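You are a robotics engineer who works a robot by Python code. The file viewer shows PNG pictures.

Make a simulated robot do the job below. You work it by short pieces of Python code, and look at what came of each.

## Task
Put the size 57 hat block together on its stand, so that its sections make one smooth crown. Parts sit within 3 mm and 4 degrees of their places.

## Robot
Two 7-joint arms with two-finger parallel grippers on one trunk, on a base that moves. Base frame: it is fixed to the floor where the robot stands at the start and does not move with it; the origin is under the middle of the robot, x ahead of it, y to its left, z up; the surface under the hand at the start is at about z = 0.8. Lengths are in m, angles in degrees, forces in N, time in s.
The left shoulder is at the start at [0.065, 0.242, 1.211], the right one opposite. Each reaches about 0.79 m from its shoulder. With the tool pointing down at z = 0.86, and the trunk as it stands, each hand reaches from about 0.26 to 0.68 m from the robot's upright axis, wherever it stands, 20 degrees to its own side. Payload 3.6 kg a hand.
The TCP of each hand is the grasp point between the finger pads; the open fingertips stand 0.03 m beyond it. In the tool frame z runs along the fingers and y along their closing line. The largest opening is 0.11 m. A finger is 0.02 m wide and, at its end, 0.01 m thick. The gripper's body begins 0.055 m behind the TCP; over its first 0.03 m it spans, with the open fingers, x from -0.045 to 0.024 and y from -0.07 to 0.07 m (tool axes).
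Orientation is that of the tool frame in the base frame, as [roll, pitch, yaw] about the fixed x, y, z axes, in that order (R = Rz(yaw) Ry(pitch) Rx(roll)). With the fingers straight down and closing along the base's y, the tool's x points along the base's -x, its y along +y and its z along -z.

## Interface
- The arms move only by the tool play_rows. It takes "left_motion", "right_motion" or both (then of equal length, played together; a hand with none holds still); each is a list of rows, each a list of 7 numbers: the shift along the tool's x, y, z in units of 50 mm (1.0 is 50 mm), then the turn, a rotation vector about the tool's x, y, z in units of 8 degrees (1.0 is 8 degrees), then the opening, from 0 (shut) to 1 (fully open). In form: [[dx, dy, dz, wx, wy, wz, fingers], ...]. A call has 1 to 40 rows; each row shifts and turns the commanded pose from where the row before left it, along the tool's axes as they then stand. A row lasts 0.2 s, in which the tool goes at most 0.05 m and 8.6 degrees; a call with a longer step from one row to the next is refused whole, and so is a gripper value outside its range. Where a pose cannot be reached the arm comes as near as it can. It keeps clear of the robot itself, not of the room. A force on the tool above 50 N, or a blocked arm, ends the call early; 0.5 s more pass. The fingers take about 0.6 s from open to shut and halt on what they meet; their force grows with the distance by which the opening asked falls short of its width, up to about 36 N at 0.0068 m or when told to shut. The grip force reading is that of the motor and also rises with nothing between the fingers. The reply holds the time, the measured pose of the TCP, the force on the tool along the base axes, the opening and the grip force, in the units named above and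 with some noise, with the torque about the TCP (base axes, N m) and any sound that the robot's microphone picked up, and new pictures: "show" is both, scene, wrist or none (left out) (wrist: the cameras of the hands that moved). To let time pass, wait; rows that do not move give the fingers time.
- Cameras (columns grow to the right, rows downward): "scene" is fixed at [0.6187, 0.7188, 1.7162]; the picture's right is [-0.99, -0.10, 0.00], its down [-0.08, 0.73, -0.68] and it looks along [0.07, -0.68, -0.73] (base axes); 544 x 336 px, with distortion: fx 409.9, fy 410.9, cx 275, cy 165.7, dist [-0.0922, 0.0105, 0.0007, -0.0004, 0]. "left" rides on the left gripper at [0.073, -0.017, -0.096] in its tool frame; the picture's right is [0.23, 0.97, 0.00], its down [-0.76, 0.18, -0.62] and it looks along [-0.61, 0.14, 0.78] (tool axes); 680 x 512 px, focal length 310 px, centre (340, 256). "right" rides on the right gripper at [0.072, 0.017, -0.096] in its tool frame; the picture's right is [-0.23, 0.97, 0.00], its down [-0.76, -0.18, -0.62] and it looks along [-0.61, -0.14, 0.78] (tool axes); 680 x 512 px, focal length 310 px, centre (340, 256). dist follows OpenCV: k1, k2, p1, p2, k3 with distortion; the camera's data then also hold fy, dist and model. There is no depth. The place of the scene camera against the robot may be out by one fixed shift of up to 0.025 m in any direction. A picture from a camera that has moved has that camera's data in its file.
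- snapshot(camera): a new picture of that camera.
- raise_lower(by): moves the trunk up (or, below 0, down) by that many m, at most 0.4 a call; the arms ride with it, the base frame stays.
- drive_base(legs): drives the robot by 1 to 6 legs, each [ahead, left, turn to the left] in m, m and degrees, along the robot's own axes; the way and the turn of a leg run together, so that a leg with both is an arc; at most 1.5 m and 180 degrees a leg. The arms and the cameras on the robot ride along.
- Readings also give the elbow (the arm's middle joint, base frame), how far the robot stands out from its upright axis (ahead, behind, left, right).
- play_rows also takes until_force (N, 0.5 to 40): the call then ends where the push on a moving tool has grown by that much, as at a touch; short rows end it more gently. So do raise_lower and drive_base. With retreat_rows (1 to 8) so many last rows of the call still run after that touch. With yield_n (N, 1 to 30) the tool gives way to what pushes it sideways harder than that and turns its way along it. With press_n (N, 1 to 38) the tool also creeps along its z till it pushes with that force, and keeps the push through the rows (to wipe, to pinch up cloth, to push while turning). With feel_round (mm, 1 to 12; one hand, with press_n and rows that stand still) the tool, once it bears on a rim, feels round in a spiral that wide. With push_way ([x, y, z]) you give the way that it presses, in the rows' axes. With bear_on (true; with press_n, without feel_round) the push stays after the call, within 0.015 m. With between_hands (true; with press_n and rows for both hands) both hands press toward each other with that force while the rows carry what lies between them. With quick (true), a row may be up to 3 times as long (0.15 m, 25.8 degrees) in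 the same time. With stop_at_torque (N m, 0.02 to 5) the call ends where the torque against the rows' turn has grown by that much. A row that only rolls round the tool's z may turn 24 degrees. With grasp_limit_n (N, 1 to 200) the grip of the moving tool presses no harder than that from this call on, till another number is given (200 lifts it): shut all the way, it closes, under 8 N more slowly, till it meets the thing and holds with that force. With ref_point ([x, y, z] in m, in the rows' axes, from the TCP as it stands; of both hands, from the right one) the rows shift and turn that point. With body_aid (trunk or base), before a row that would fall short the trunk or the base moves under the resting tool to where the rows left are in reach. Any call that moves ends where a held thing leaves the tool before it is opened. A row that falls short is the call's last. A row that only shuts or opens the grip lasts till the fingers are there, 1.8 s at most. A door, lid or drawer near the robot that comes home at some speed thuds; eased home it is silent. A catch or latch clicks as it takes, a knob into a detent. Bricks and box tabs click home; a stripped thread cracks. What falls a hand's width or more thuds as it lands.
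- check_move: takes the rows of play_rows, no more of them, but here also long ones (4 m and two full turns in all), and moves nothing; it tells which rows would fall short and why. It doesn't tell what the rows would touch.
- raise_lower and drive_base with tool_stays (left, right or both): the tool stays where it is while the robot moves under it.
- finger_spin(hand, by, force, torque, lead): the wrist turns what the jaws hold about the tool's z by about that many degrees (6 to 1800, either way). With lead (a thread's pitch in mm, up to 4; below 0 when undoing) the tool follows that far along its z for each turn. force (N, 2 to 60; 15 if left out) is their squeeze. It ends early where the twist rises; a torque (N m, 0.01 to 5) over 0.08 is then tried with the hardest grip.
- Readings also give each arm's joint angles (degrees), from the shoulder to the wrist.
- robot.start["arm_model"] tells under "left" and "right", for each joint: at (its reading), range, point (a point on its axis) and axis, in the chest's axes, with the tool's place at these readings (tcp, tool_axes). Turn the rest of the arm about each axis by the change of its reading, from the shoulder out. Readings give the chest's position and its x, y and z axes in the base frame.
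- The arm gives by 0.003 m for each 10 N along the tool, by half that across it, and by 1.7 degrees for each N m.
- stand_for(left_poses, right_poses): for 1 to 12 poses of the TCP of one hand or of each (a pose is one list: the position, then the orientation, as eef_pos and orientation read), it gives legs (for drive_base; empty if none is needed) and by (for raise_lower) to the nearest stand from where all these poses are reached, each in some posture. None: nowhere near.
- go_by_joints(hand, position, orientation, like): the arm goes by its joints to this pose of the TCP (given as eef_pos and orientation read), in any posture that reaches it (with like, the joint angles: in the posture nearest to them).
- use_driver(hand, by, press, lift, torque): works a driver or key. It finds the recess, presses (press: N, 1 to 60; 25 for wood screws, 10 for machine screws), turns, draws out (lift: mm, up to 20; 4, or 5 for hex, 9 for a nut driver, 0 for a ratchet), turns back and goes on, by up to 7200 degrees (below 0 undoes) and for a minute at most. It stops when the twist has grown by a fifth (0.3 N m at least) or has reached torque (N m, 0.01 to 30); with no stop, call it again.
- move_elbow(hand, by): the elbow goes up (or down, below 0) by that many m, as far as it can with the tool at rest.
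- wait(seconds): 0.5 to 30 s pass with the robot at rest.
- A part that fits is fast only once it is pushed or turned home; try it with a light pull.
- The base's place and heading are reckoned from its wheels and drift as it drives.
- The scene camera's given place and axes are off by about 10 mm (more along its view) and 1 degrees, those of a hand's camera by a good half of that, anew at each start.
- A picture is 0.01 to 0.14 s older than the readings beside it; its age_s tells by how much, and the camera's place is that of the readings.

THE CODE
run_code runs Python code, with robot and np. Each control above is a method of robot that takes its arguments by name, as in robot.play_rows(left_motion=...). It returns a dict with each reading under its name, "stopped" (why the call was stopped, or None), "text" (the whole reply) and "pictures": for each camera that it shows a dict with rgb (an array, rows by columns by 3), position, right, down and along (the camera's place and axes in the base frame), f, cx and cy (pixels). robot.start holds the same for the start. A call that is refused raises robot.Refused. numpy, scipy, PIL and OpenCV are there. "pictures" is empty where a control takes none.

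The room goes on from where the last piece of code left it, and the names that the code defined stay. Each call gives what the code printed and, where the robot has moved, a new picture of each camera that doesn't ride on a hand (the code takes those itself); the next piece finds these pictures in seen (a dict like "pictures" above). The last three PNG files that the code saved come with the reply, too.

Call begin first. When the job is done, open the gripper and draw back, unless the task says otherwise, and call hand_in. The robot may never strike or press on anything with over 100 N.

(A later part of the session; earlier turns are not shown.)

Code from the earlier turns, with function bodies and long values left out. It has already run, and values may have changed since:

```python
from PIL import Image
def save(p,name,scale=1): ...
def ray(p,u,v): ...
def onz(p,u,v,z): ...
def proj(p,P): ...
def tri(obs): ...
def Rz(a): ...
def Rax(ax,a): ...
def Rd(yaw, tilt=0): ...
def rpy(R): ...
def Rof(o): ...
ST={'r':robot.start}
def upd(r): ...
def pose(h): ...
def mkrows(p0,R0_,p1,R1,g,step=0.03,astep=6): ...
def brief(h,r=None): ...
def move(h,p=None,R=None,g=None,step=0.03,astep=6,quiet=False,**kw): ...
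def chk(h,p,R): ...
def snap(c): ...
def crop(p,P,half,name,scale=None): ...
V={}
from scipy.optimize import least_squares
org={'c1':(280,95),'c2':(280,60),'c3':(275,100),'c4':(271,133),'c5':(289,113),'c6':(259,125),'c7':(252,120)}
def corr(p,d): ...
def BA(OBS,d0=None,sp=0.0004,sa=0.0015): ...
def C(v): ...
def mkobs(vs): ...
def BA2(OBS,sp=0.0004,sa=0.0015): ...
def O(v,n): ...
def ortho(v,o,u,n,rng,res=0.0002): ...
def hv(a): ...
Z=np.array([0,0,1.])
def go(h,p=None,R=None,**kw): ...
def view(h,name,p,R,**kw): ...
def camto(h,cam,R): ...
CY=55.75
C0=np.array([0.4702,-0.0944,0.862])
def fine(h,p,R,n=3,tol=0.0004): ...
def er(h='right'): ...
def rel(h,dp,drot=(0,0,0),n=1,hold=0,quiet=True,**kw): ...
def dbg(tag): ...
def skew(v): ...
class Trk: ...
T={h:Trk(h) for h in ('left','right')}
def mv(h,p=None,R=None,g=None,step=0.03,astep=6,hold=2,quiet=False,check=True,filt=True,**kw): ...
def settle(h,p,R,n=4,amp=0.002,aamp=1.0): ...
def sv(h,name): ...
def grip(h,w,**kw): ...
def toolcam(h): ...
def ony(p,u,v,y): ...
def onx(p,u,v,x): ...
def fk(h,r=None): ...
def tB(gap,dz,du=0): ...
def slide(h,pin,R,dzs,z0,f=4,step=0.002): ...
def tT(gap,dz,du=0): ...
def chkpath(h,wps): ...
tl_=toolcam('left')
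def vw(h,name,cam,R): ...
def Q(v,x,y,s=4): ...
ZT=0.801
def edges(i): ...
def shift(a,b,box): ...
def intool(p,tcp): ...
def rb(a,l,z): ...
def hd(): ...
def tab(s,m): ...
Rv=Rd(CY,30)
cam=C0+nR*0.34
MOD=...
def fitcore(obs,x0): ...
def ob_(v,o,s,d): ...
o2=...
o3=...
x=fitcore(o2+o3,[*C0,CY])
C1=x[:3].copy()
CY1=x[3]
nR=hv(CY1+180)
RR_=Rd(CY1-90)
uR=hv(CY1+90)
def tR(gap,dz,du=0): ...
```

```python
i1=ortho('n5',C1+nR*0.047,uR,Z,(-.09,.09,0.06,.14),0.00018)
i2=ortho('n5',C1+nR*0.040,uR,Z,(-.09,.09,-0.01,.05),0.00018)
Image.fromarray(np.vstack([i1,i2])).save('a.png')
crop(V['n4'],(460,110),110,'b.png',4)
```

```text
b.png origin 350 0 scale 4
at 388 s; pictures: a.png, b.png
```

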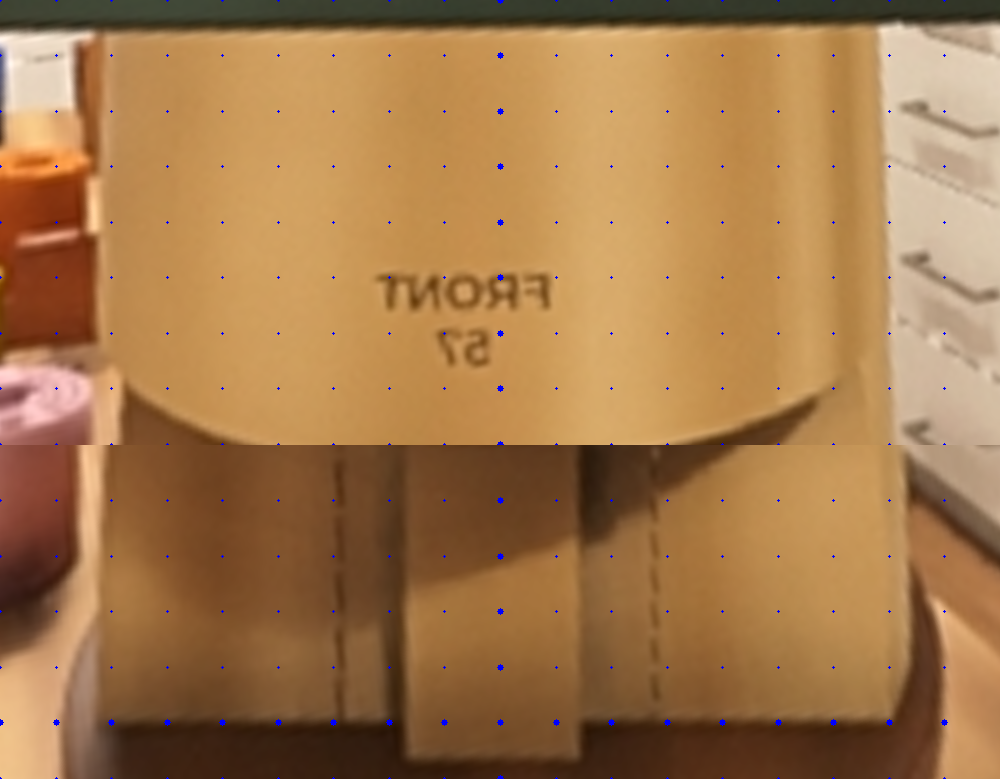

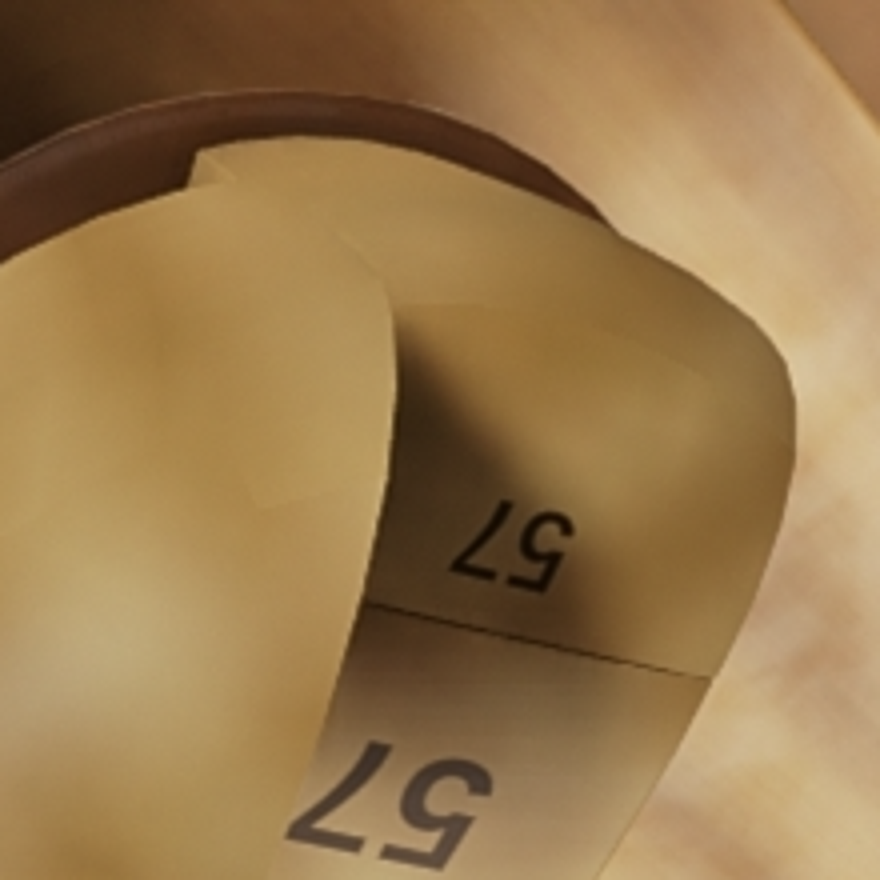

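```python
print([onz(tl_,350+x/4,y/4,0.080)*1000 for x,y in ((366,602),(711,678))])
duR=0.0009
mv('left',tR(0.004,0.080,duR),RR_,filt=False,until_force=2.5,step=0.002)
for g_ in (0.003,0.002,0.001,0.0,-0.001,-0.002):
    r=mv('left',tR(g_,0.080,duR),RR_,filt=False,step=0.001,check=False,hold=5,quiet=True)
    F=np.array(r['left_mean force']);M=np.array(r['left_moment']);print(g_,round(F@nR,2),round(F@uR,2),F[2],M)
    if F@nR>1.5: break
sv('left','n6'); print(shift('g10','n6',(352,244,388,286)))
```

```text
[array([26.2337, 56.6973, 80.    ]), array([ 27.0768, 111.3963,  80.    ])]
left t 389.4 est [ 0.4493 -0.1539  1.0458] meas-est [0.1 0.9 0.8] F [-0.15, 0.28, -2.89] M [0.03, 0.0, 0.02] w 0.0512 ff 32.5 stop None []
0.003 0.11 -0.11 -2.64 [0.01 0.02 0.01]
0.002 -0.19 0.23 -2.74 [-0.01  0.04 -0.02]
0.001 1.06 -0.05 -2.78 [-0.13  0.1   0.03]
0.0 1.25 -0.11 -2.63 [-0.11  0.09  0.03]
-0.001 2.4 0.26 -3.32 [-0.27  0.12  0.06]
(np.float64(-0.18), np.float64(-0.05), 0.91)
at 396 s; pictures: scene
```

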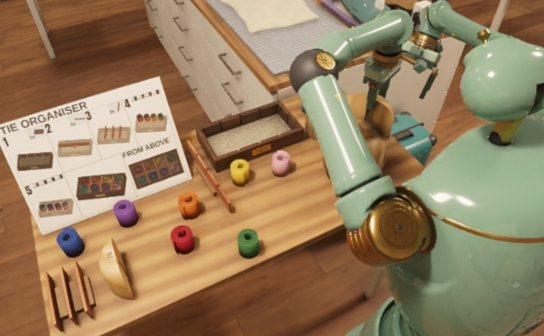

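```python
pin=tR(0.002,0.080,duR)
mv('left',pin,RR_,filt=False,step=0.001,check=False)
z0=C1[2]+0.103
slide('left',pin,RR_,(0.066,0.058,0.050,0.040,0.026),z0,f=3)
print('dz',T['left'].p[2]-z0)
sv('left','n7'); print(shift('g10','n7',(352,244,388,286))); save(V['n7'],'a.png',1.5)
sv('right','n8'); crop(V['n8'],C1+Z*0.07+nR*0.04,100,'b.png',5)
```

```text
left t 397.0 est [ 0.4504 -0.1522  1.0458] meas-est [-0.6  0.6 -0.4] F [-0.38, 0.01, -2.81] M [-0.02, -0.01, 0.0] w 0.0512 ff 33.1 stop None []
left t 399.0 est [ 0.4504 -0.1522  1.0318] meas-est [-1.2  0.4  1.1] F [-0.25, -0.19, -2.75] M [0.01, 0.03, 0.0] w 0.0512 ff 32.5 stop None []
left t 400.4 est [ 0.4504 -0.1522  1.0238] meas-est [-0.2  0.6  0.5] F [0.06, -0.04, -3.25] M [-0.02, 0.02, 0.01] w 0.0512 ff 32.8 stop None []
left t 401.8 est [ 0.4504 -0.1522  1.0158] meas-est [ 0.   0.6 -0.7] F [0.62, 0.23, -2.29] M [-0.03, -0.07, 0.01] w 0.0512 ff 32.2 stop None []
left t 403.4 est [ 0.4504 -0.1522  1.0058] meas-est [ 0.1 -0.1 -0.7] F [0.94, 0.11, -2.27] M [0.05, -0.04, 0.02] w 0.0512 ff 32.9 stop None []
left t 405.3 est [ 0.4491 -0.1505  0.9957] meas-est [0. 0. 0.] F [-0.3, -1.5, -0.5] M [0.02, -0.08, 0.04] w 0.0512 ff 32.9 stop stopped in row 7 (left hand): the force on the tool changed by as much as was asked; the commanded pose now lies on the row's line, as far along as the tool got []
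dz 0.029855476880644827
(np.float64(-0.05), np.float64(-0.4), 0.84)
b.png origin 264 160 scale 5
at 405 s; pictures: scene, a.png, b.png
```

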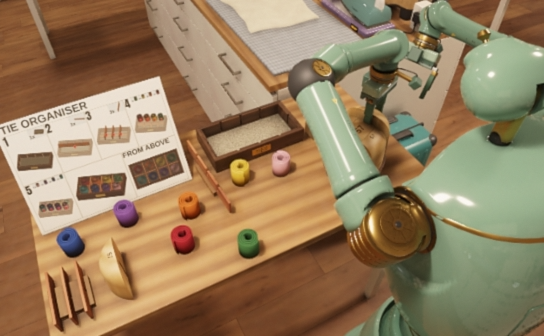

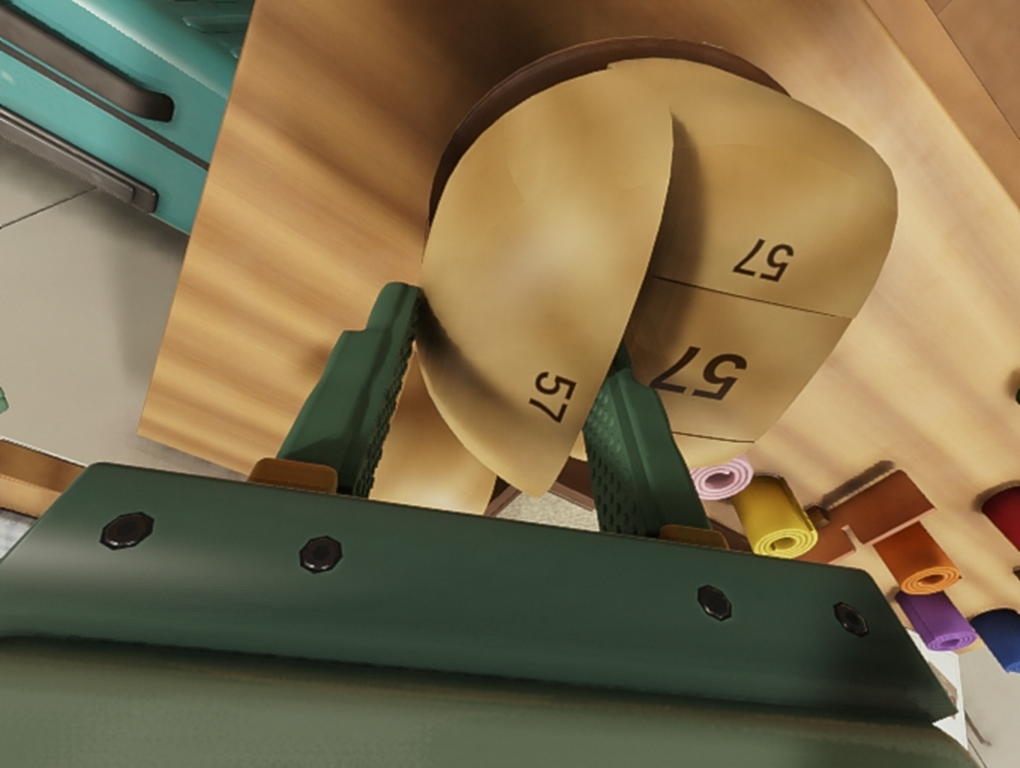

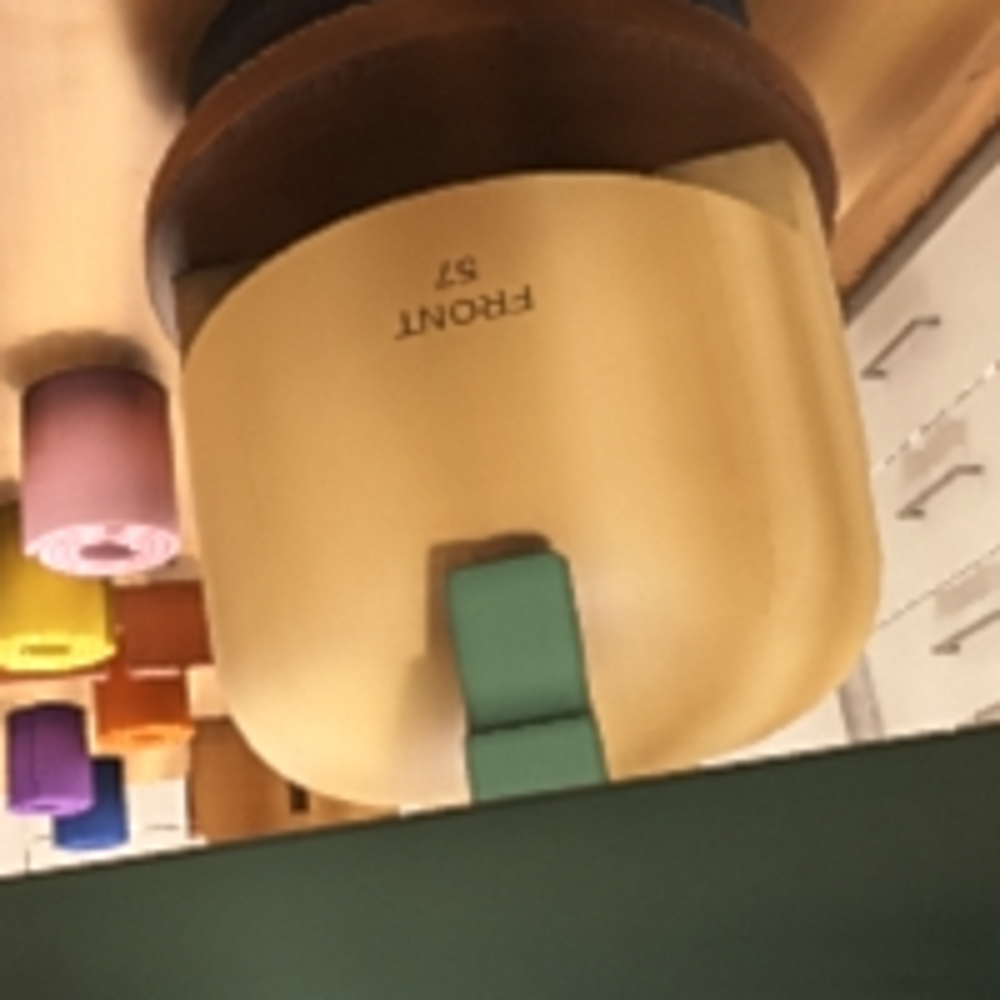

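```python
mv('left',T['left'].p+Z*0.0015,RR_,filt=False,check=False)
Rk=Rd(CY1,68); pk=C1+nR*0.17+Z*0.073
print(chkpath('right',[(C1+nR*0.21+Z*0.12,Rk),(pk,Rk),(pk-nR*0.05,Rk),(pk-nR*0.05-Z*0.035,Rk),(pk-Z*0.035,Rk)]))
print(ST['r']['right_joint angles'],ST['r']['right_elbow'])
```

```text
left t 406.0 est [ 0.4504 -0.1522  0.9972] meas-est [-0.6 -0.2  0.3] F [0.24, 0.44, -3.68] M [0.07, -0.05, 0.0] w 0.0512 ff 32.9 stop None []
2 3 4 5 6 right hand would fall short: row 2 (row 2: joint 5 at its end (1 is at the shoulder); short by 0.003 m and 3.0 degrees; another posture of the arm reaches the last pose; with body_aid the robot looks for a place from which the rows are in reach)
[96.4, 48.3, -73.0, 86.7, 151.2, -113.3, -32.3] [0.036, -0.2573, 1.1088]
at 406 s; pictures: scene
```

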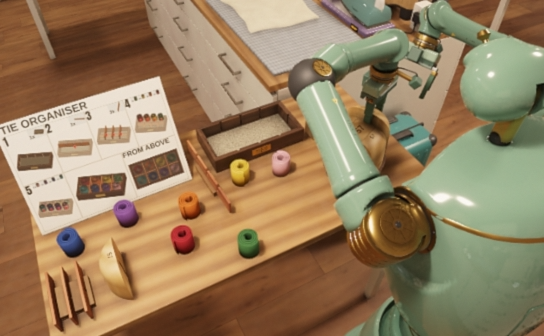

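```python
for dy,tilt in ((0,62),(-15,65),(-25,65),(-15,70)):
    Rk=Rd(CY1+dy,tilt)
    print(dy,tilt,chkpath('right',[(C1+nR*0.21+Z*0.09,Rd(CY1+dy,40)),(C1+nR*0.20+Z*0.073,Rk),(pk-nR*0.05,Rk),(pk-nR*0.05-Z*0.035,Rk),(pk-Z*0.035,Rk)])[:200])
```

```text
1 3 4 5 6 0 62 every row is in reach
1 3 4 5 6 -15 65 every row is in reach
2 4 5 6 7 -25 65 every row is in reach
1 3 4 5 6 -15 70 every row is in reach
at 406 s; pictures: scene
```

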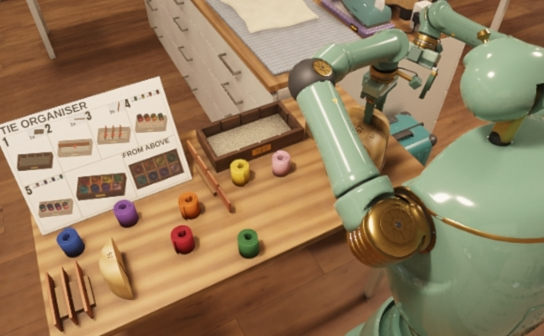

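```python
Rk=Rd(CY1,62)
mv('right',C1+nR*0.21+Z*0.09,Rd(CY1,40),g=0.0)
mv('right',C1+nR*0.20+Z*0.075,Rk,astep=4)
mv('right',C1+nR*0.145+Z*0.075,Rk,until_force=3)
sv('right','n9'); save(V['n9'],'a.png',1.5); print(ST['r']['right_joint angles'],ST['r']['left_eef_pos'],ST['r']['left_contact_force'])
```

```text
right t 407.1 est [ 0.3742 -0.2723  0.9528] meas-est [ 1.2  0.3 -0.1] F [0.23, -0.02, 0.22] M [-0.01, 0.0, 0.0] w 0.0002 ff 25.1 stop None []
right t 408.9 est [ 0.3795 -0.2637  0.938 ] meas-est [0.7 1.1 1. ] F [0.01, 0.0, -0.09] M [0.0, 0.0, 0.01] w 0.0002 ff 25.1 stop None []
right t 411.7 est [ 0.4092 -0.2177  0.9378] meas-est [ 0.4  0.5 -0.4] F [-0.19, 0.0, 0.02] M [-0.02, 0.02, -0.03] w 0.0002 ff 25.1 stop None []
[71.7, 41.3, -59.3, 83.9, 156.9, -98.2, -48.0] [0.4495, -0.1524, 0.9985] [0.9, 0.3, -1.7]
at 412 s; pictures: scene, a.png
```

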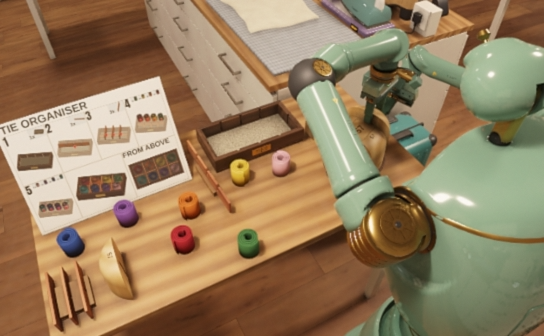

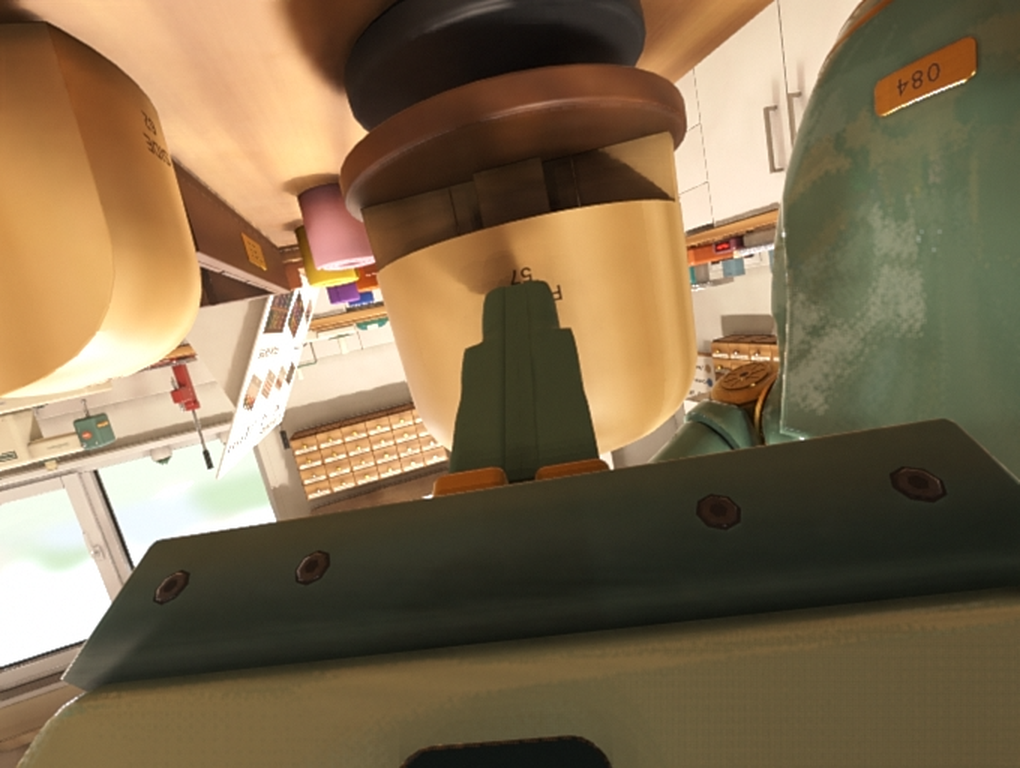

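```python
def press(h,pk0,Rk,n,target=4.0,maxit=6):
    r=mv(h,pk0-n*0.030,Rk,until_force=2,step=0.002)
    assert r['stopped']
    d=(T[h].p-pk0)@n; T[h].p=pk0+n*d; T[h].R=Rk.copy(); print('touch after',d)
    for i in range(maxit):
        r=upd(robot.wait(seconds=0.8)); F=np.array(r[h+'_mean force']); o='left' if h=='right' else 'right'
        print(round(F@n,2),F,'other',r.get(o+'_mean force'))
        if F@n>target: break
        mv(h,T[h].p-n*0.0006,Rk,filt=False,check=False,quiet=True)
press('right',T['right'].p.copy(),Rk,nR)
```

```text
right t 414.2 est [ 0.4175 -0.204   0.9371] meas-est [0. 0. 0.] F [0.0, -0.2, 0.5] M [-0.04, 0.01, -0.01] w 0.0002 ff 25.1 stop stopped in row 10 (right hand): the force on the tool changed by as much as was asked; the commanded pose now lies on the row's line, as far along as the tool got []
touch after -0.01597374525740598
0.26 [-0.18 -0.19  0.07] other [1.42, 0.25, -2.22]
1.49 [-0.71 -1.31 -0.16] other [1.06, 0.56, -2.17]
1.24 [-0.45 -1.19 -0.63] other [1.29, 0.74, -2.28]
3.06 [-2.01 -2.34 -1.02] other [2.04, 2.46, -1.53]
3.11 [-2.15 -2.31 -0.99] other [2.1, 2.27, -1.53]
4.18 [-2.86 -3.13 -1.25] other [2.4, 2.92, -1.87]
at 423 s; pictures: scene
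```

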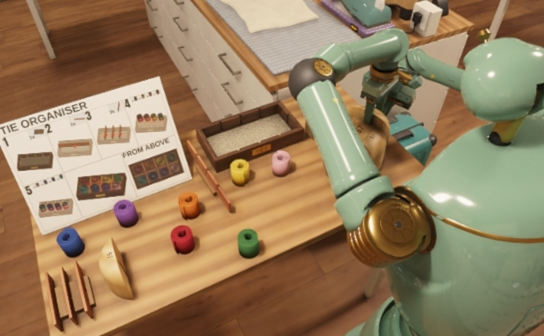

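```python
def FF():
    r=upd(robot.wait(seconds=0.8)); a=np.array(r['right_mean force']);b=np.array(r['left_mean force']); return a,b
for i in range(5):
    a,b=FF(); print('right n',round(a@nR,2),a[2],'left n',round(b@nR,2),b[2])
    if b@nR<-1.0: mv('left',T['left'].p-nR*0.0006,RR_,filt=False,check=False,quiet=True)
    if a@nR<4.0: mv('right',T['right'].p-nR*0.0006,Rk,filt=False,check=False,quiet=True)
    if b@nR>=-1.0 and a@nR>=4.0: break
a,b=FF(); print('right n',round(a@nR,2),a[2],'left n',round(b@nR,2),b[2])
sv('left','n10');print(shift('n7','n10',(485,155,535,192)),shift('n7','n10',(352,244,388,286)),shift('n7','n10',(80,270,115,300)))
```

```text
right n 4.53 -1.24 left n -3.6 -1.37
right n 3.54 -0.77 left n -1.62 -1.36
right n 5.62 -1.4 left n -2.53 -0.88
right n 5.14 -1.07 left n -1.59 -0.54
right n 2.81 1.49 left n 2.49 -4.38
right n 4.61 1.46 left n 1.91 -4.22
(np.float64(-3.12), np.float64(-1.65), 0.97) (np.float64(-0.34), np.float64(-0.16), 0.97) (np.int64(10), np.int64(1), 0.1737198531627655)
at 432 s; pictures: scene
```

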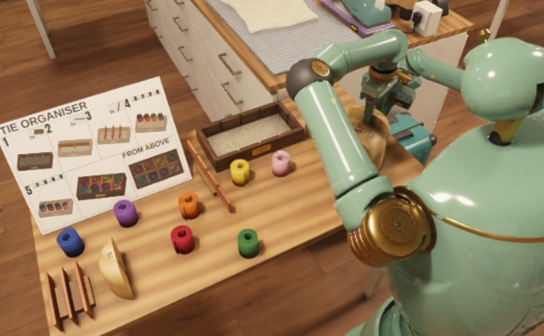

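```python
grip('left',0.060)
a,b=FF(); print('right n',round(a@nR,2),a[2],'left n',round(b@nR,2),b[2])
mv('left',T['left'].p+Z*0.05+nR*0.001,RR_,until_force=5,check=False)
sv('right','n11'); save(V['n11'],'a.png',1.5)
a,b=FF(); print('right n',round(a@nR,2),a[2],'left n',round(b@nR,2),b[2])
```

```text
left t 433.4 pos [0.4527, -0.1488, 0.9979] ori [-180.0, 0.0, 147.0] F [0.0, 0.2, -0.3] M [0.05, 0.0, 0.0] w 0.0601 ff 0.0 stop None
right n 4.66 -0.98 left n -0.06 -0.03
left t 436.8 est [ 0.4505 -0.1507  1.0473] meas-est [-0.5  0.3  0.1] F [0.21, 0.21, -0.07] M [-0.03, 0.01, 0.01] w 0.0601 ff 0.0 stop None []
right n 4.62 -1.0 left n 0.02 -0.05
at 438 s; pictures: scene, a.png
```

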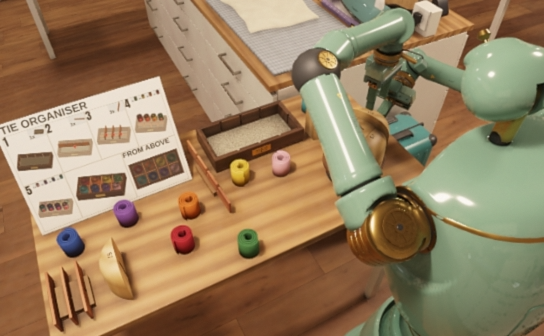

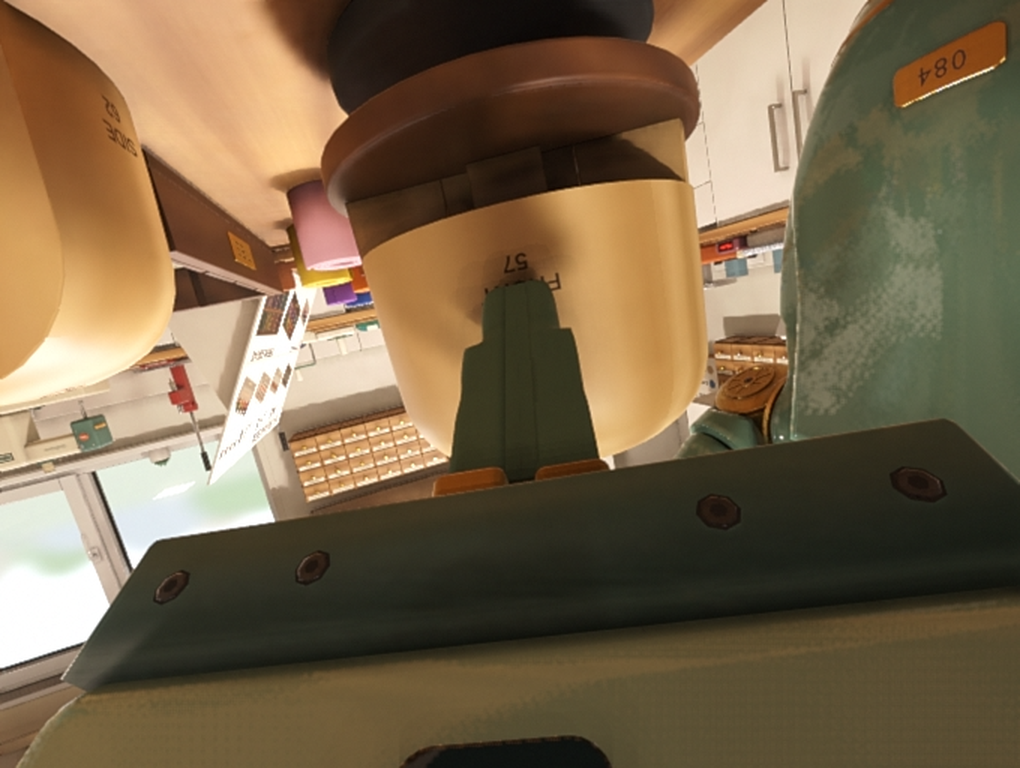

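```python
pk1=T['right'].p.copy()
for dz in (0.010,0.020,0.027,0.031,0.034):
    r=mv('right',pk1-Z*dz,Rk,filt=False,check=False,quiet=True,step=0.002,hold=4)
    a=np.array(r['right_mean force']);print(dz,round(a@nR,2),a[2],r['stopped'],[l for l in r['text'].split('\n') if 'sound' in l])
    if a[2]>2.0: break
sv('right','n12'); save(V['n12'],'a.png',1.5)
sv('left','n13'); save(V['n13'],'b.png',1.5)
```

```text
0.01 4.1 -0.7 None []
0.02 3.35 2.23 None []
at 441 s; pictures: scene, a.png, b.png
```

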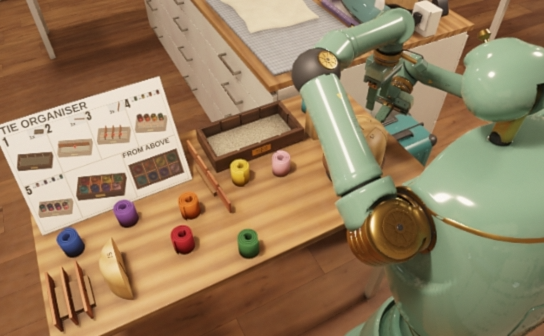

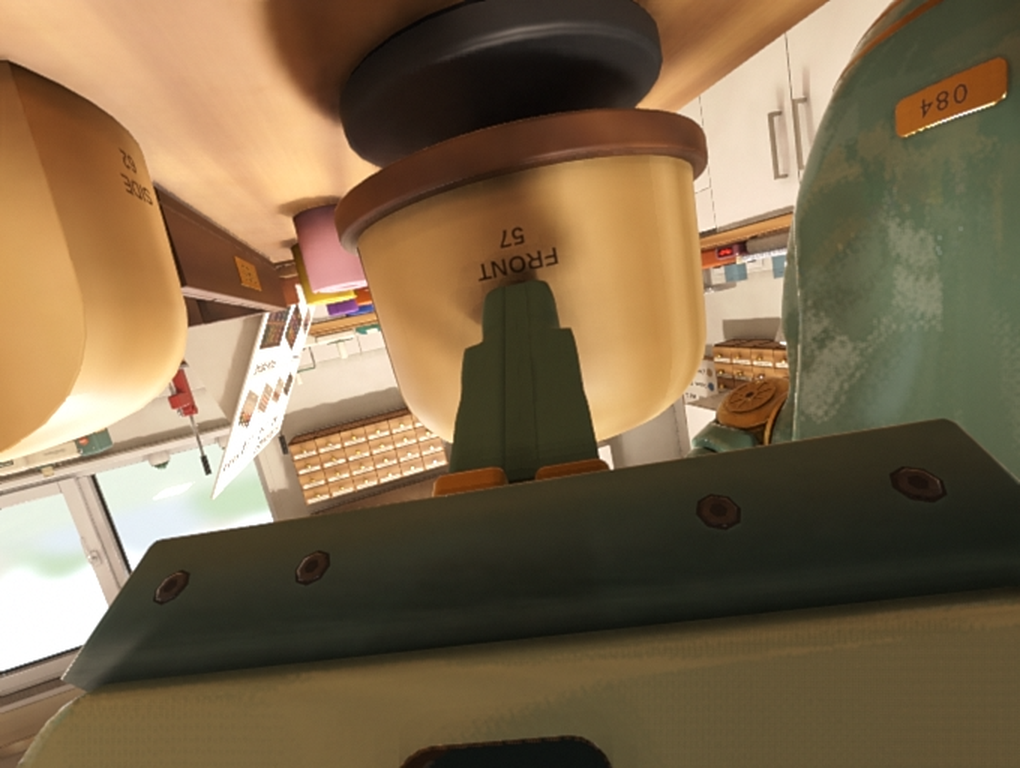

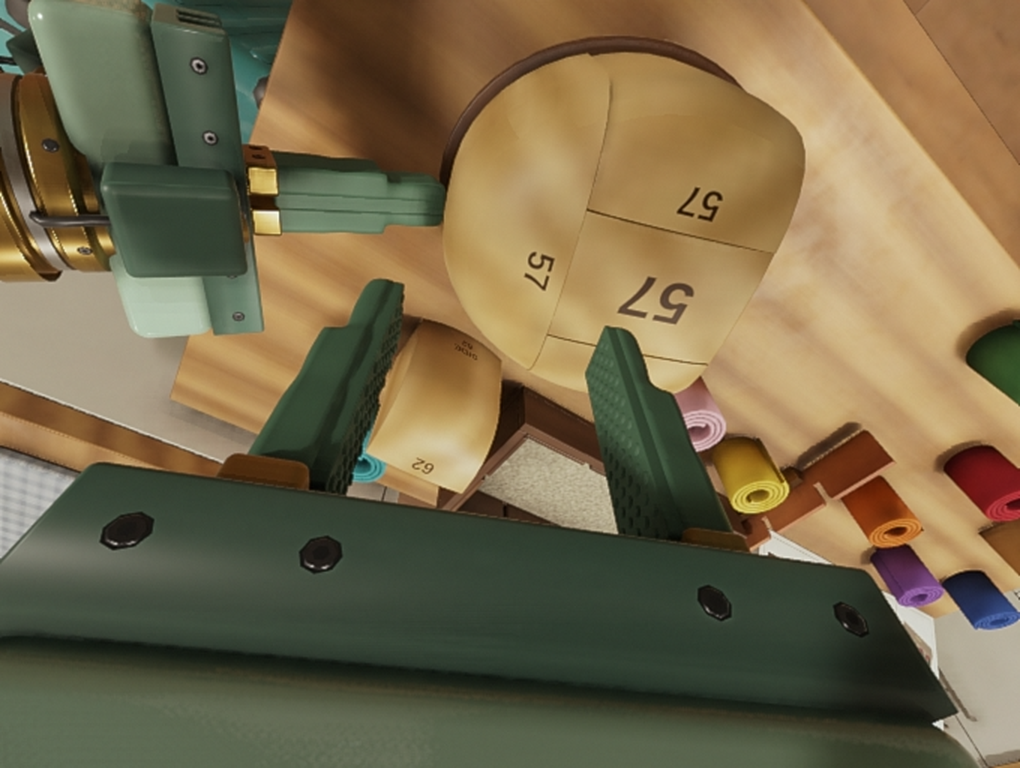

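```python
mv('right',T['right'].p+nR*0.06+Z*0.01,Rk,step=0.01)
mv('right',C1+nR*0.21+Z*0.10,Rd(CY1,35))
mv('right',C1+nR*0.22+Z*0.20,Rd(CY1-30,0),g=1.0)
mv('left',rb(0.44,0.20,1.07),Rd(hd()),g=1.0)
mv('right',rb(0.42,-0.20,1.07),Rd(hd()+10))
x,y,h=ST['r']['robot x, y, heading']
d=Rz(h).T@(tab(0.98,0.345)-[x,y,0]);print(d)
r=upd(robot.drive_base(legs=[[float(d[0]),float(d[1]),0]])); print(r['stopped'],r['robot x, y, heading'],r['right_eef_pos'])
upd(robot.wait(seconds=0.5))
for h in T: T[h].reset()
vw('right','h1',np.array([1.03,0.33,1.12]),Rd(-56,-22)); save(V['h1'],'a.png',1.5)
```

```text
right t 443.3 est [ 0.3877 -0.2509  0.9264] meas-est [ 0.1  0.3 -1.3] F [-0.1, 0.27, 0.43] M [0.01, 0.0, -0.04] w 0.0002 ff 24.8 stop None []
right t 444.8 est [ 0.3742 -0.2728  0.9628] meas-est [ 0.3 -0.5 -0. ] F [-0.27, -0.22, -0.17] M [-0.02, -0.01, -0.04] w 0.0002 ff 24.5 stop None []
right t 447.1 est [ 0.3679 -0.2808  1.0631] meas-est [-0.9  0.1  0.6] F [-0.25, 0.18, -0.02] M [-0.03, 0.04, 0.0] w 0.11 ff 0.0 stop None []
left t 449.5 est [0.6387 0.0305 1.0709] meas-est [0.4 0.5 0.3] F [0.46, 0.56, 0.15] M [0.0, -0.01, 0.01] w 0.11 ff 0.1 stop None []
right t 452.7 est [ 0.3011 -0.1854  1.0699] meas-est [0.1 0.2 0. ] F [-0.13, -0.04, 0.04] M [-0.04, -0.02, -0.03] w 0.11 ff 0.1 stop None []
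[0.0094 0.7608 0.    ]
None [0.847, 0.7118, -54.1] [0.9344, 0.2575, 1.0703]
right t 459.8 est [1.037  0.2995 1.0026] meas-est [-0.1  0.1 -0.1] F [0.14, 0.05, -0.03] M [-0.01, -0.03, 0.0] w 0.11 ff 0.0 stop None []
at 462 s; pictures: scene, a.png
```

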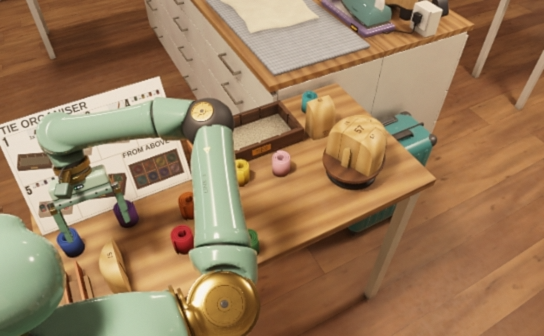

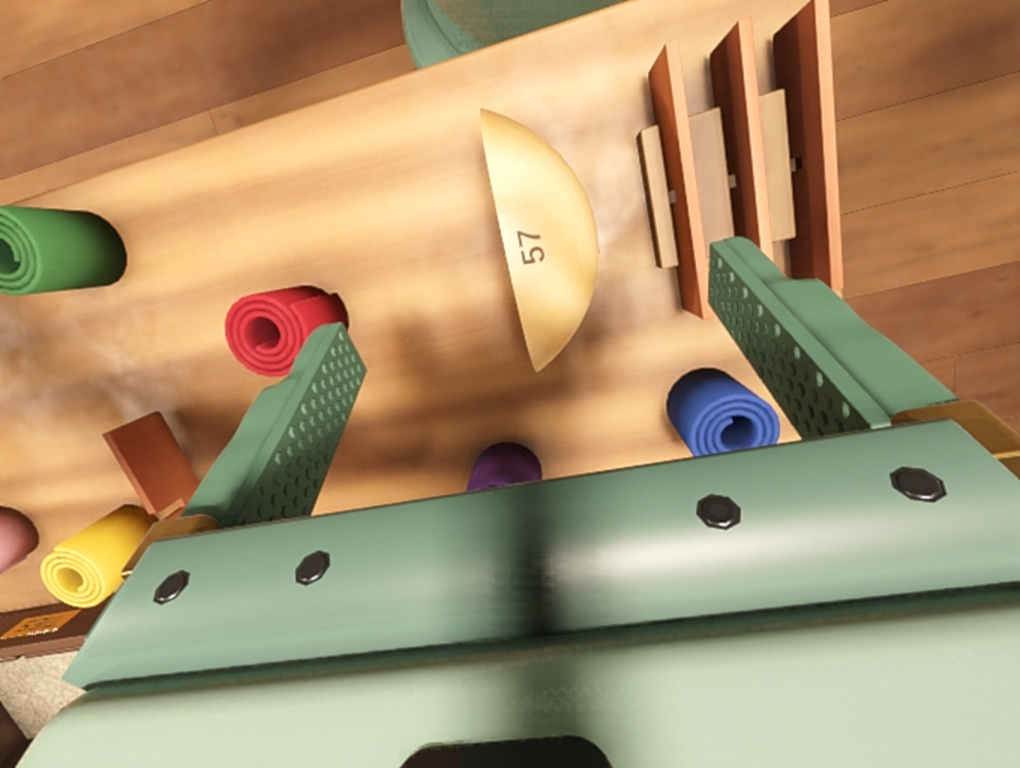

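```python
w1=onz(C('h1'),481/1.5,108/1.5,0.873);w2=onz(C('h1'),537/1.5,372/1.5,0.873);d=w2-w1;aK=np.degrees(np.arctan2(d[1],d[0]));oK=(w1+w2)/2;oK[2]=ZT;print(oK,aK,np.linalg.norm(d),(onz(C('h1'),598/1.5,240/1.5,0.873)-oK)@hv(aK+90))
vw('right','h2',oK-hv(aK+90)*0.14+Z*0.26,Rd(aK+90,0)); crop(V['h2'],oK+Z*0.05,125,'a.png',4)
```

```text
[1.0144 0.3188 0.801 ] -56.06087107808215 0.13211760654979599 0.0436943201684763
right t 465.7 est [0.9634 0.2711 0.9628] meas-est [-0.4  0.2 -0.7] F [-0.32, -0.01, 0.09] M [-0.02, 0.01, -0.04] w 0.11 ff 0.0 stop None []
a.png origin 248 104 scale 4
at 468 s; pictures: scene, a.png
```

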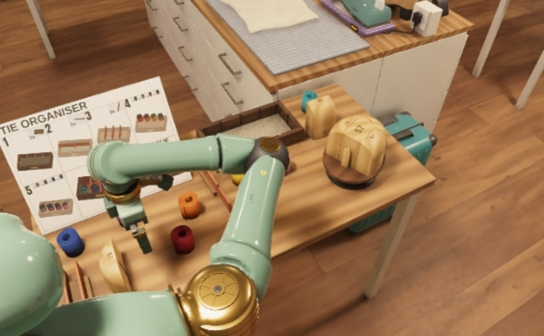

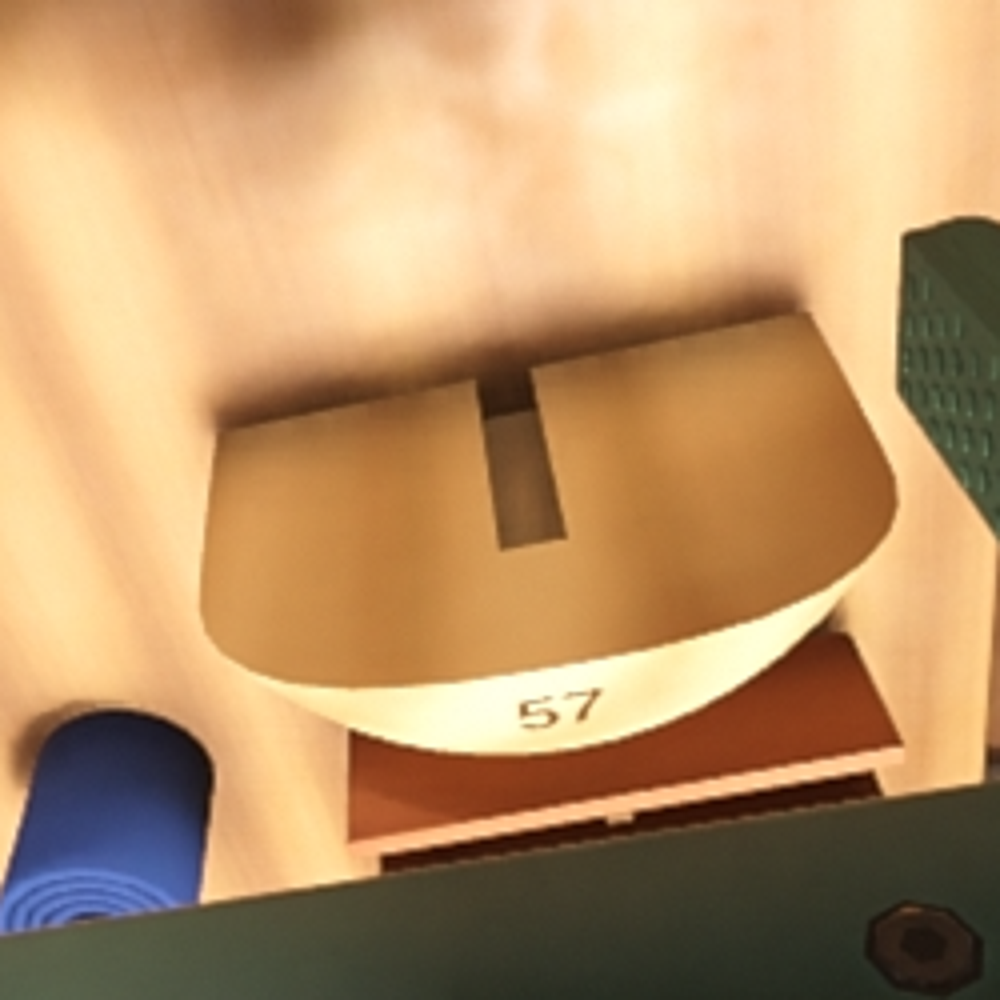

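```python
org['h2']=(248,104)
X=[onz(*Q('h2',x,y),ZT) for x,y in ((218,434),(475,378),(531,367),(807,311))];d=X[0]-X[3];print(np.array(X),np.linalg.norm(d),np.degrees(np.arctan2(d[1],d[0])),np.mean(X,0))
S=[onz(*Q('h2',x,y),ZT+0.068) for x,y in ((500,551),(567,538))];print(np.mean(S,0),np.linalg.norm(S[0]-S[1]))
aK2=(aK+np.degrees(np.arctan2(d[1],d[0])))/2; uK=hv(aK2); yK=hv(aK2+90)
m_=(np.mean(X,0)+np.mean(S,0))/2
oK2=oK+uK*((m_-oK)@uK); print(oK2,(m_-oK)@uK,(m_-oK)@yK)
RK=Rd(aK2); pK=oK2+yK*0.0212+Z*0.103
mv('right',pK+Z*0.07-yK*0.01,Rd(aK2+40),g=0.062/0.11)
mv('right',pK+Z*0.06,RK)
settle('right',pK+Z*0.06,RK,6)
mv('right',pK+Z*0.036,RK,until_force=3)
sv('right','h3'); save(V['h3'],'a.png',1.5)
```

```text
[[1.0538 0.2628 0.801 ]
 [1.0184 0.3147 0.801 ]
 [1.0113 0.3258 0.801 ]
 [0.9768 0.3781 0.801 ]] 0.13867599407925282 -56.28471652041628 [1.0151 0.3203 0.801 ]
[1.0154 0.3199 0.869 ] 0.0128532491152931
[1.014  0.3193 0.801 ] -0.0006269333829375338 0.0014902460060604121
right t 470.0 est [1.0233 0.3253 0.9739] meas-est [-0.3 -0.7 -0.4] F [0.27, 0.31, -0.07] M [0.06, 0.01, 0.02] w 0.062 ff 0.1 stop None []
right t 471.9 est [1.0317 0.3313 0.9641] meas-est [0.4 0.6 0.2] F [0.34, 0.2, 0.32] M [0.03, -0.01, -0.05] w 0.062 ff 0.0 stop None []
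settled (array([0.24, 0.24, 0.24]), array([0.06, 0.06, 0.06]))
right t 479.1 est [1.0316 0.3312 0.9399] meas-est [-0.6  1.  -0.5] F [-0.23, 0.34, -0.27] M [0.01, 0.02, -0.03] w 0.062 ff 0.0 stop None []
at 479 s; pictures: scene, a.png
```

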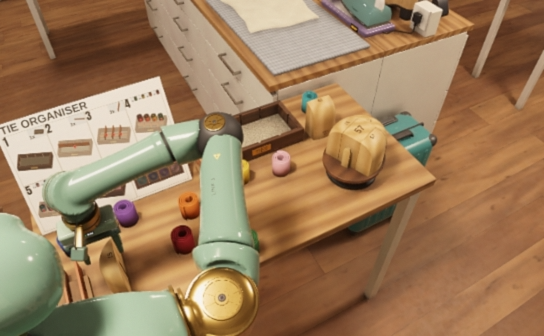

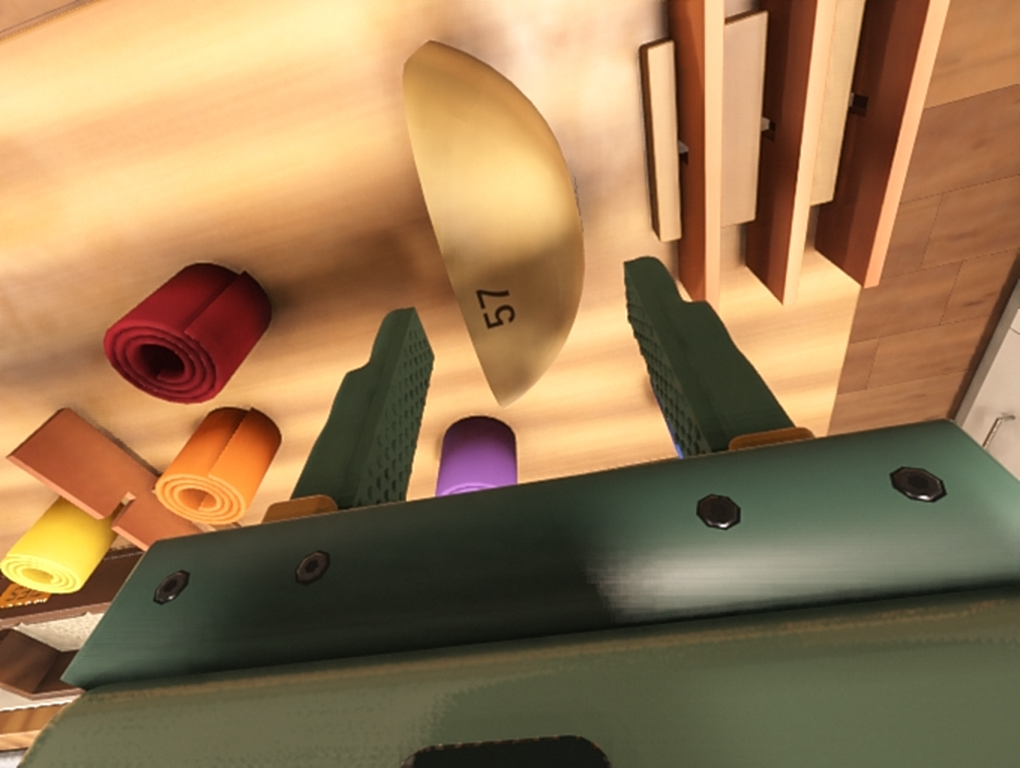

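```python
mv('right',pK,RK,until_force=3)
sv('right','h4')
grip('right',0.051); grip('right',0.046);grip('right',0.0415)
grip('right',0.030)
sv('right','h5')
mv('right',pK+Z*0.015,RK,step=0.005)
upd(robot.wait(seconds=3))
sv('right','h6')
Image.fromarray(np.hstack([V[k]['rgb'][0:360,200:480] for k in ('h4','h5','h6')])).resize((1680,720),Image.BICUBIC).save('a.png')
```

```text
right t 481.1 est [1.0317 0.3312 0.904 ] meas-est [0.7 0.5 0.3] F [-0.03, -0.1, -0.12] M [-0.02, 0.02, 0.01] w 0.062 ff 0.1 stop None []
right t 482.1 pos [1.0319, 0.3317, 0.9044] ori [179.9, 0.2, 123.9] F [-0.1, -0.3, -0.1] M [-0.01, 0.05, -0.01] w 0.0509 ff 0.0 stop None
right t 483.1 pos [1.0323, 0.3314, 0.9038] ori [179.9, 0.2, 123.9] F [0.1, 0.2, -0.5] M [0.01, 0.0, 0.01] w 0.0458 ff 0.0 stop None
right t 484.4 pos [1.0322, 0.3316, 0.9043] ori [-179.9, 0.2, 123.8] F [-0.8, -1.7, 2.5] M [-0.01, -0.02, 0.02] w 0.0425 ff 4.7 stop None
right t 485.4 pos [1.0325, 0.3315, 0.9045] ori [180.0, 0.1, 123.8] F [-0.2, 0.5, 2.1] M [0.13, -0.04, 0.02] w 0.0415 ff 33.2 stop None
right t 486.5 est [1.0317 0.331  0.919 ] meas-est [ 0.4 -0.9 -0.5] F [0.25, 0.09, -2.03] M [0.01, -0.03, -0.01] w 0.0414 ff 33.6 stop None []
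at 490 s; pictures: scene, a.png
```

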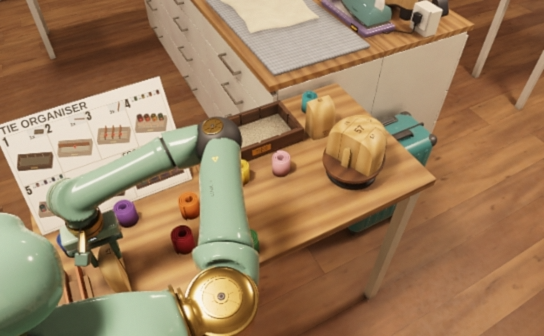

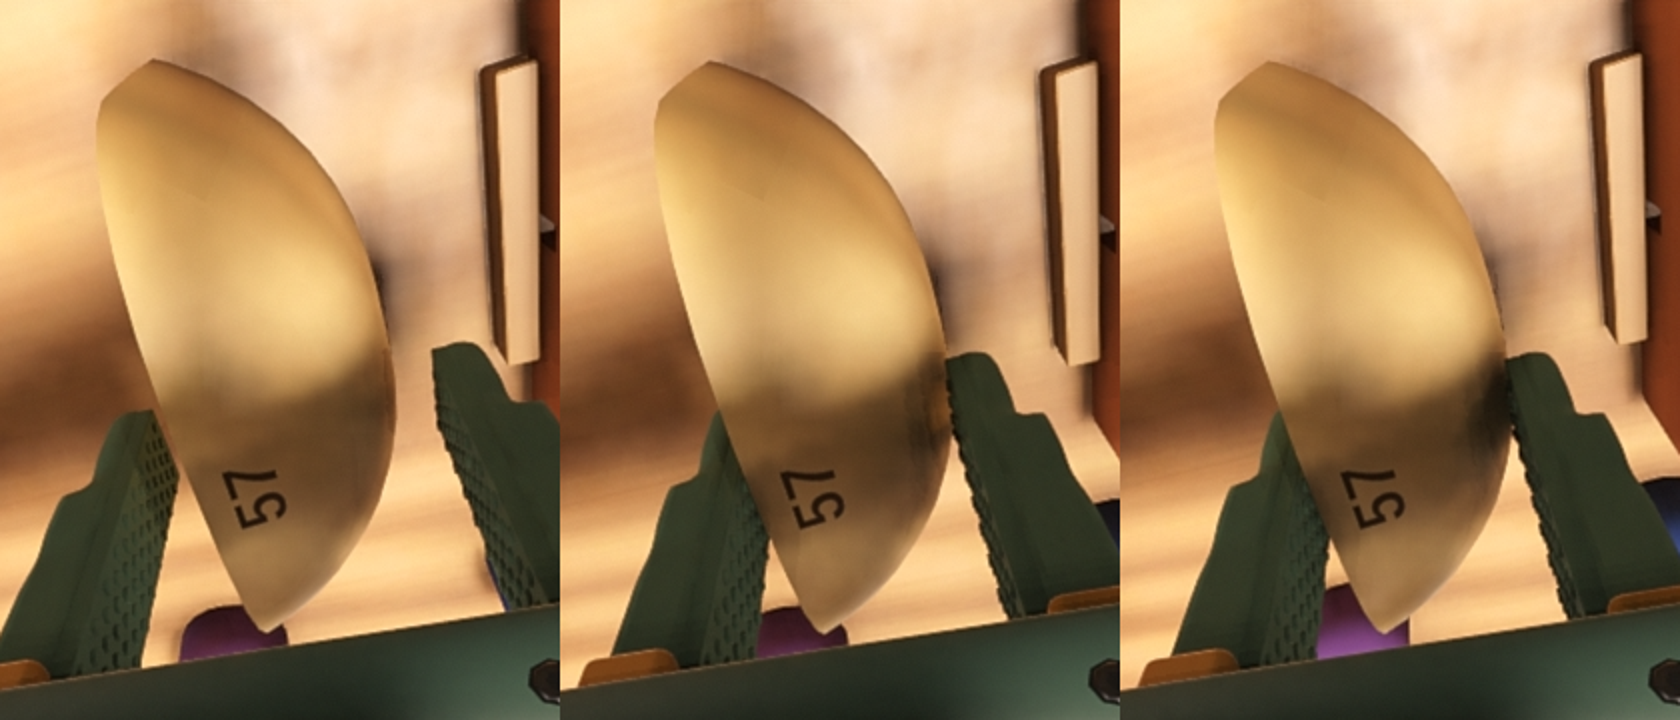

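```python
mv('right',pK+Z*0.16,RK,step=0.015)
pm=pK+Z*0.16-yK*0.10; Rm=Rd(aK2+180)
print(chkpath('right',[(pm,Rd(aK2+90)),(pm,Rm)]))
mv('right',pm,Rd(aK2+90),astep=5,step=0.015); mv('right',pm,Rm,astep=5)
Rv=Rd(aK2-90,30); cam=pm+yK*0.27; cam[2]=1.11
vw('left','m2',cam,Rv)
V['m2']['rtcp']=(T['right'].p.copy(),T['right'].R.copy())
t,R=V['m2']['rtcp']
i=ortho('m2',t-R[:,1]*0.0207,R[:,0],-R[:,2],(-.09,.09,-.115,.02),0.00018);Image.fromarray(i).save('a.png')
print(intool(C('m2'),V['m2']['rtcp'])['position'])
```

```text
right t 492.0 est [1.0318 0.3308 1.0641] meas-est [ 0.5 -1.   0.5] F [-0.25, 0.24, -1.66] M [0.0, -0.01, 0.02] w 0.0414 ff 32.9 stop None []
5 10 every row is in reach
right t 496.3 est [0.9485 0.2751 1.0637] meas-est [-0.2 -0.9 -0.6] F [-0.05, -0.17, -1.87] M [0.01, 0.02, 0.01] w 0.0414 ff 32.9 stop None []
right t 500.6 est [0.9486 0.2755 1.0642] meas-est [0.2 0.2 0.6] F [0.35, -0.15, -2.25] M [0.02, 0.03, 0.0] w 0.0414 ff 32.7 stop None []
left t 504.7 est [1.0871 0.3518 1.0641] meas-est [-0.1 -0.   0.1] F [-0.06, -0.36, -0.03] M [0.0, -0.01, 0.03] w 0.11 ff 0.0 stop None []
[-0.0004 -0.2696 -0.0465]
at 507 s; pictures: scene, a.png
```

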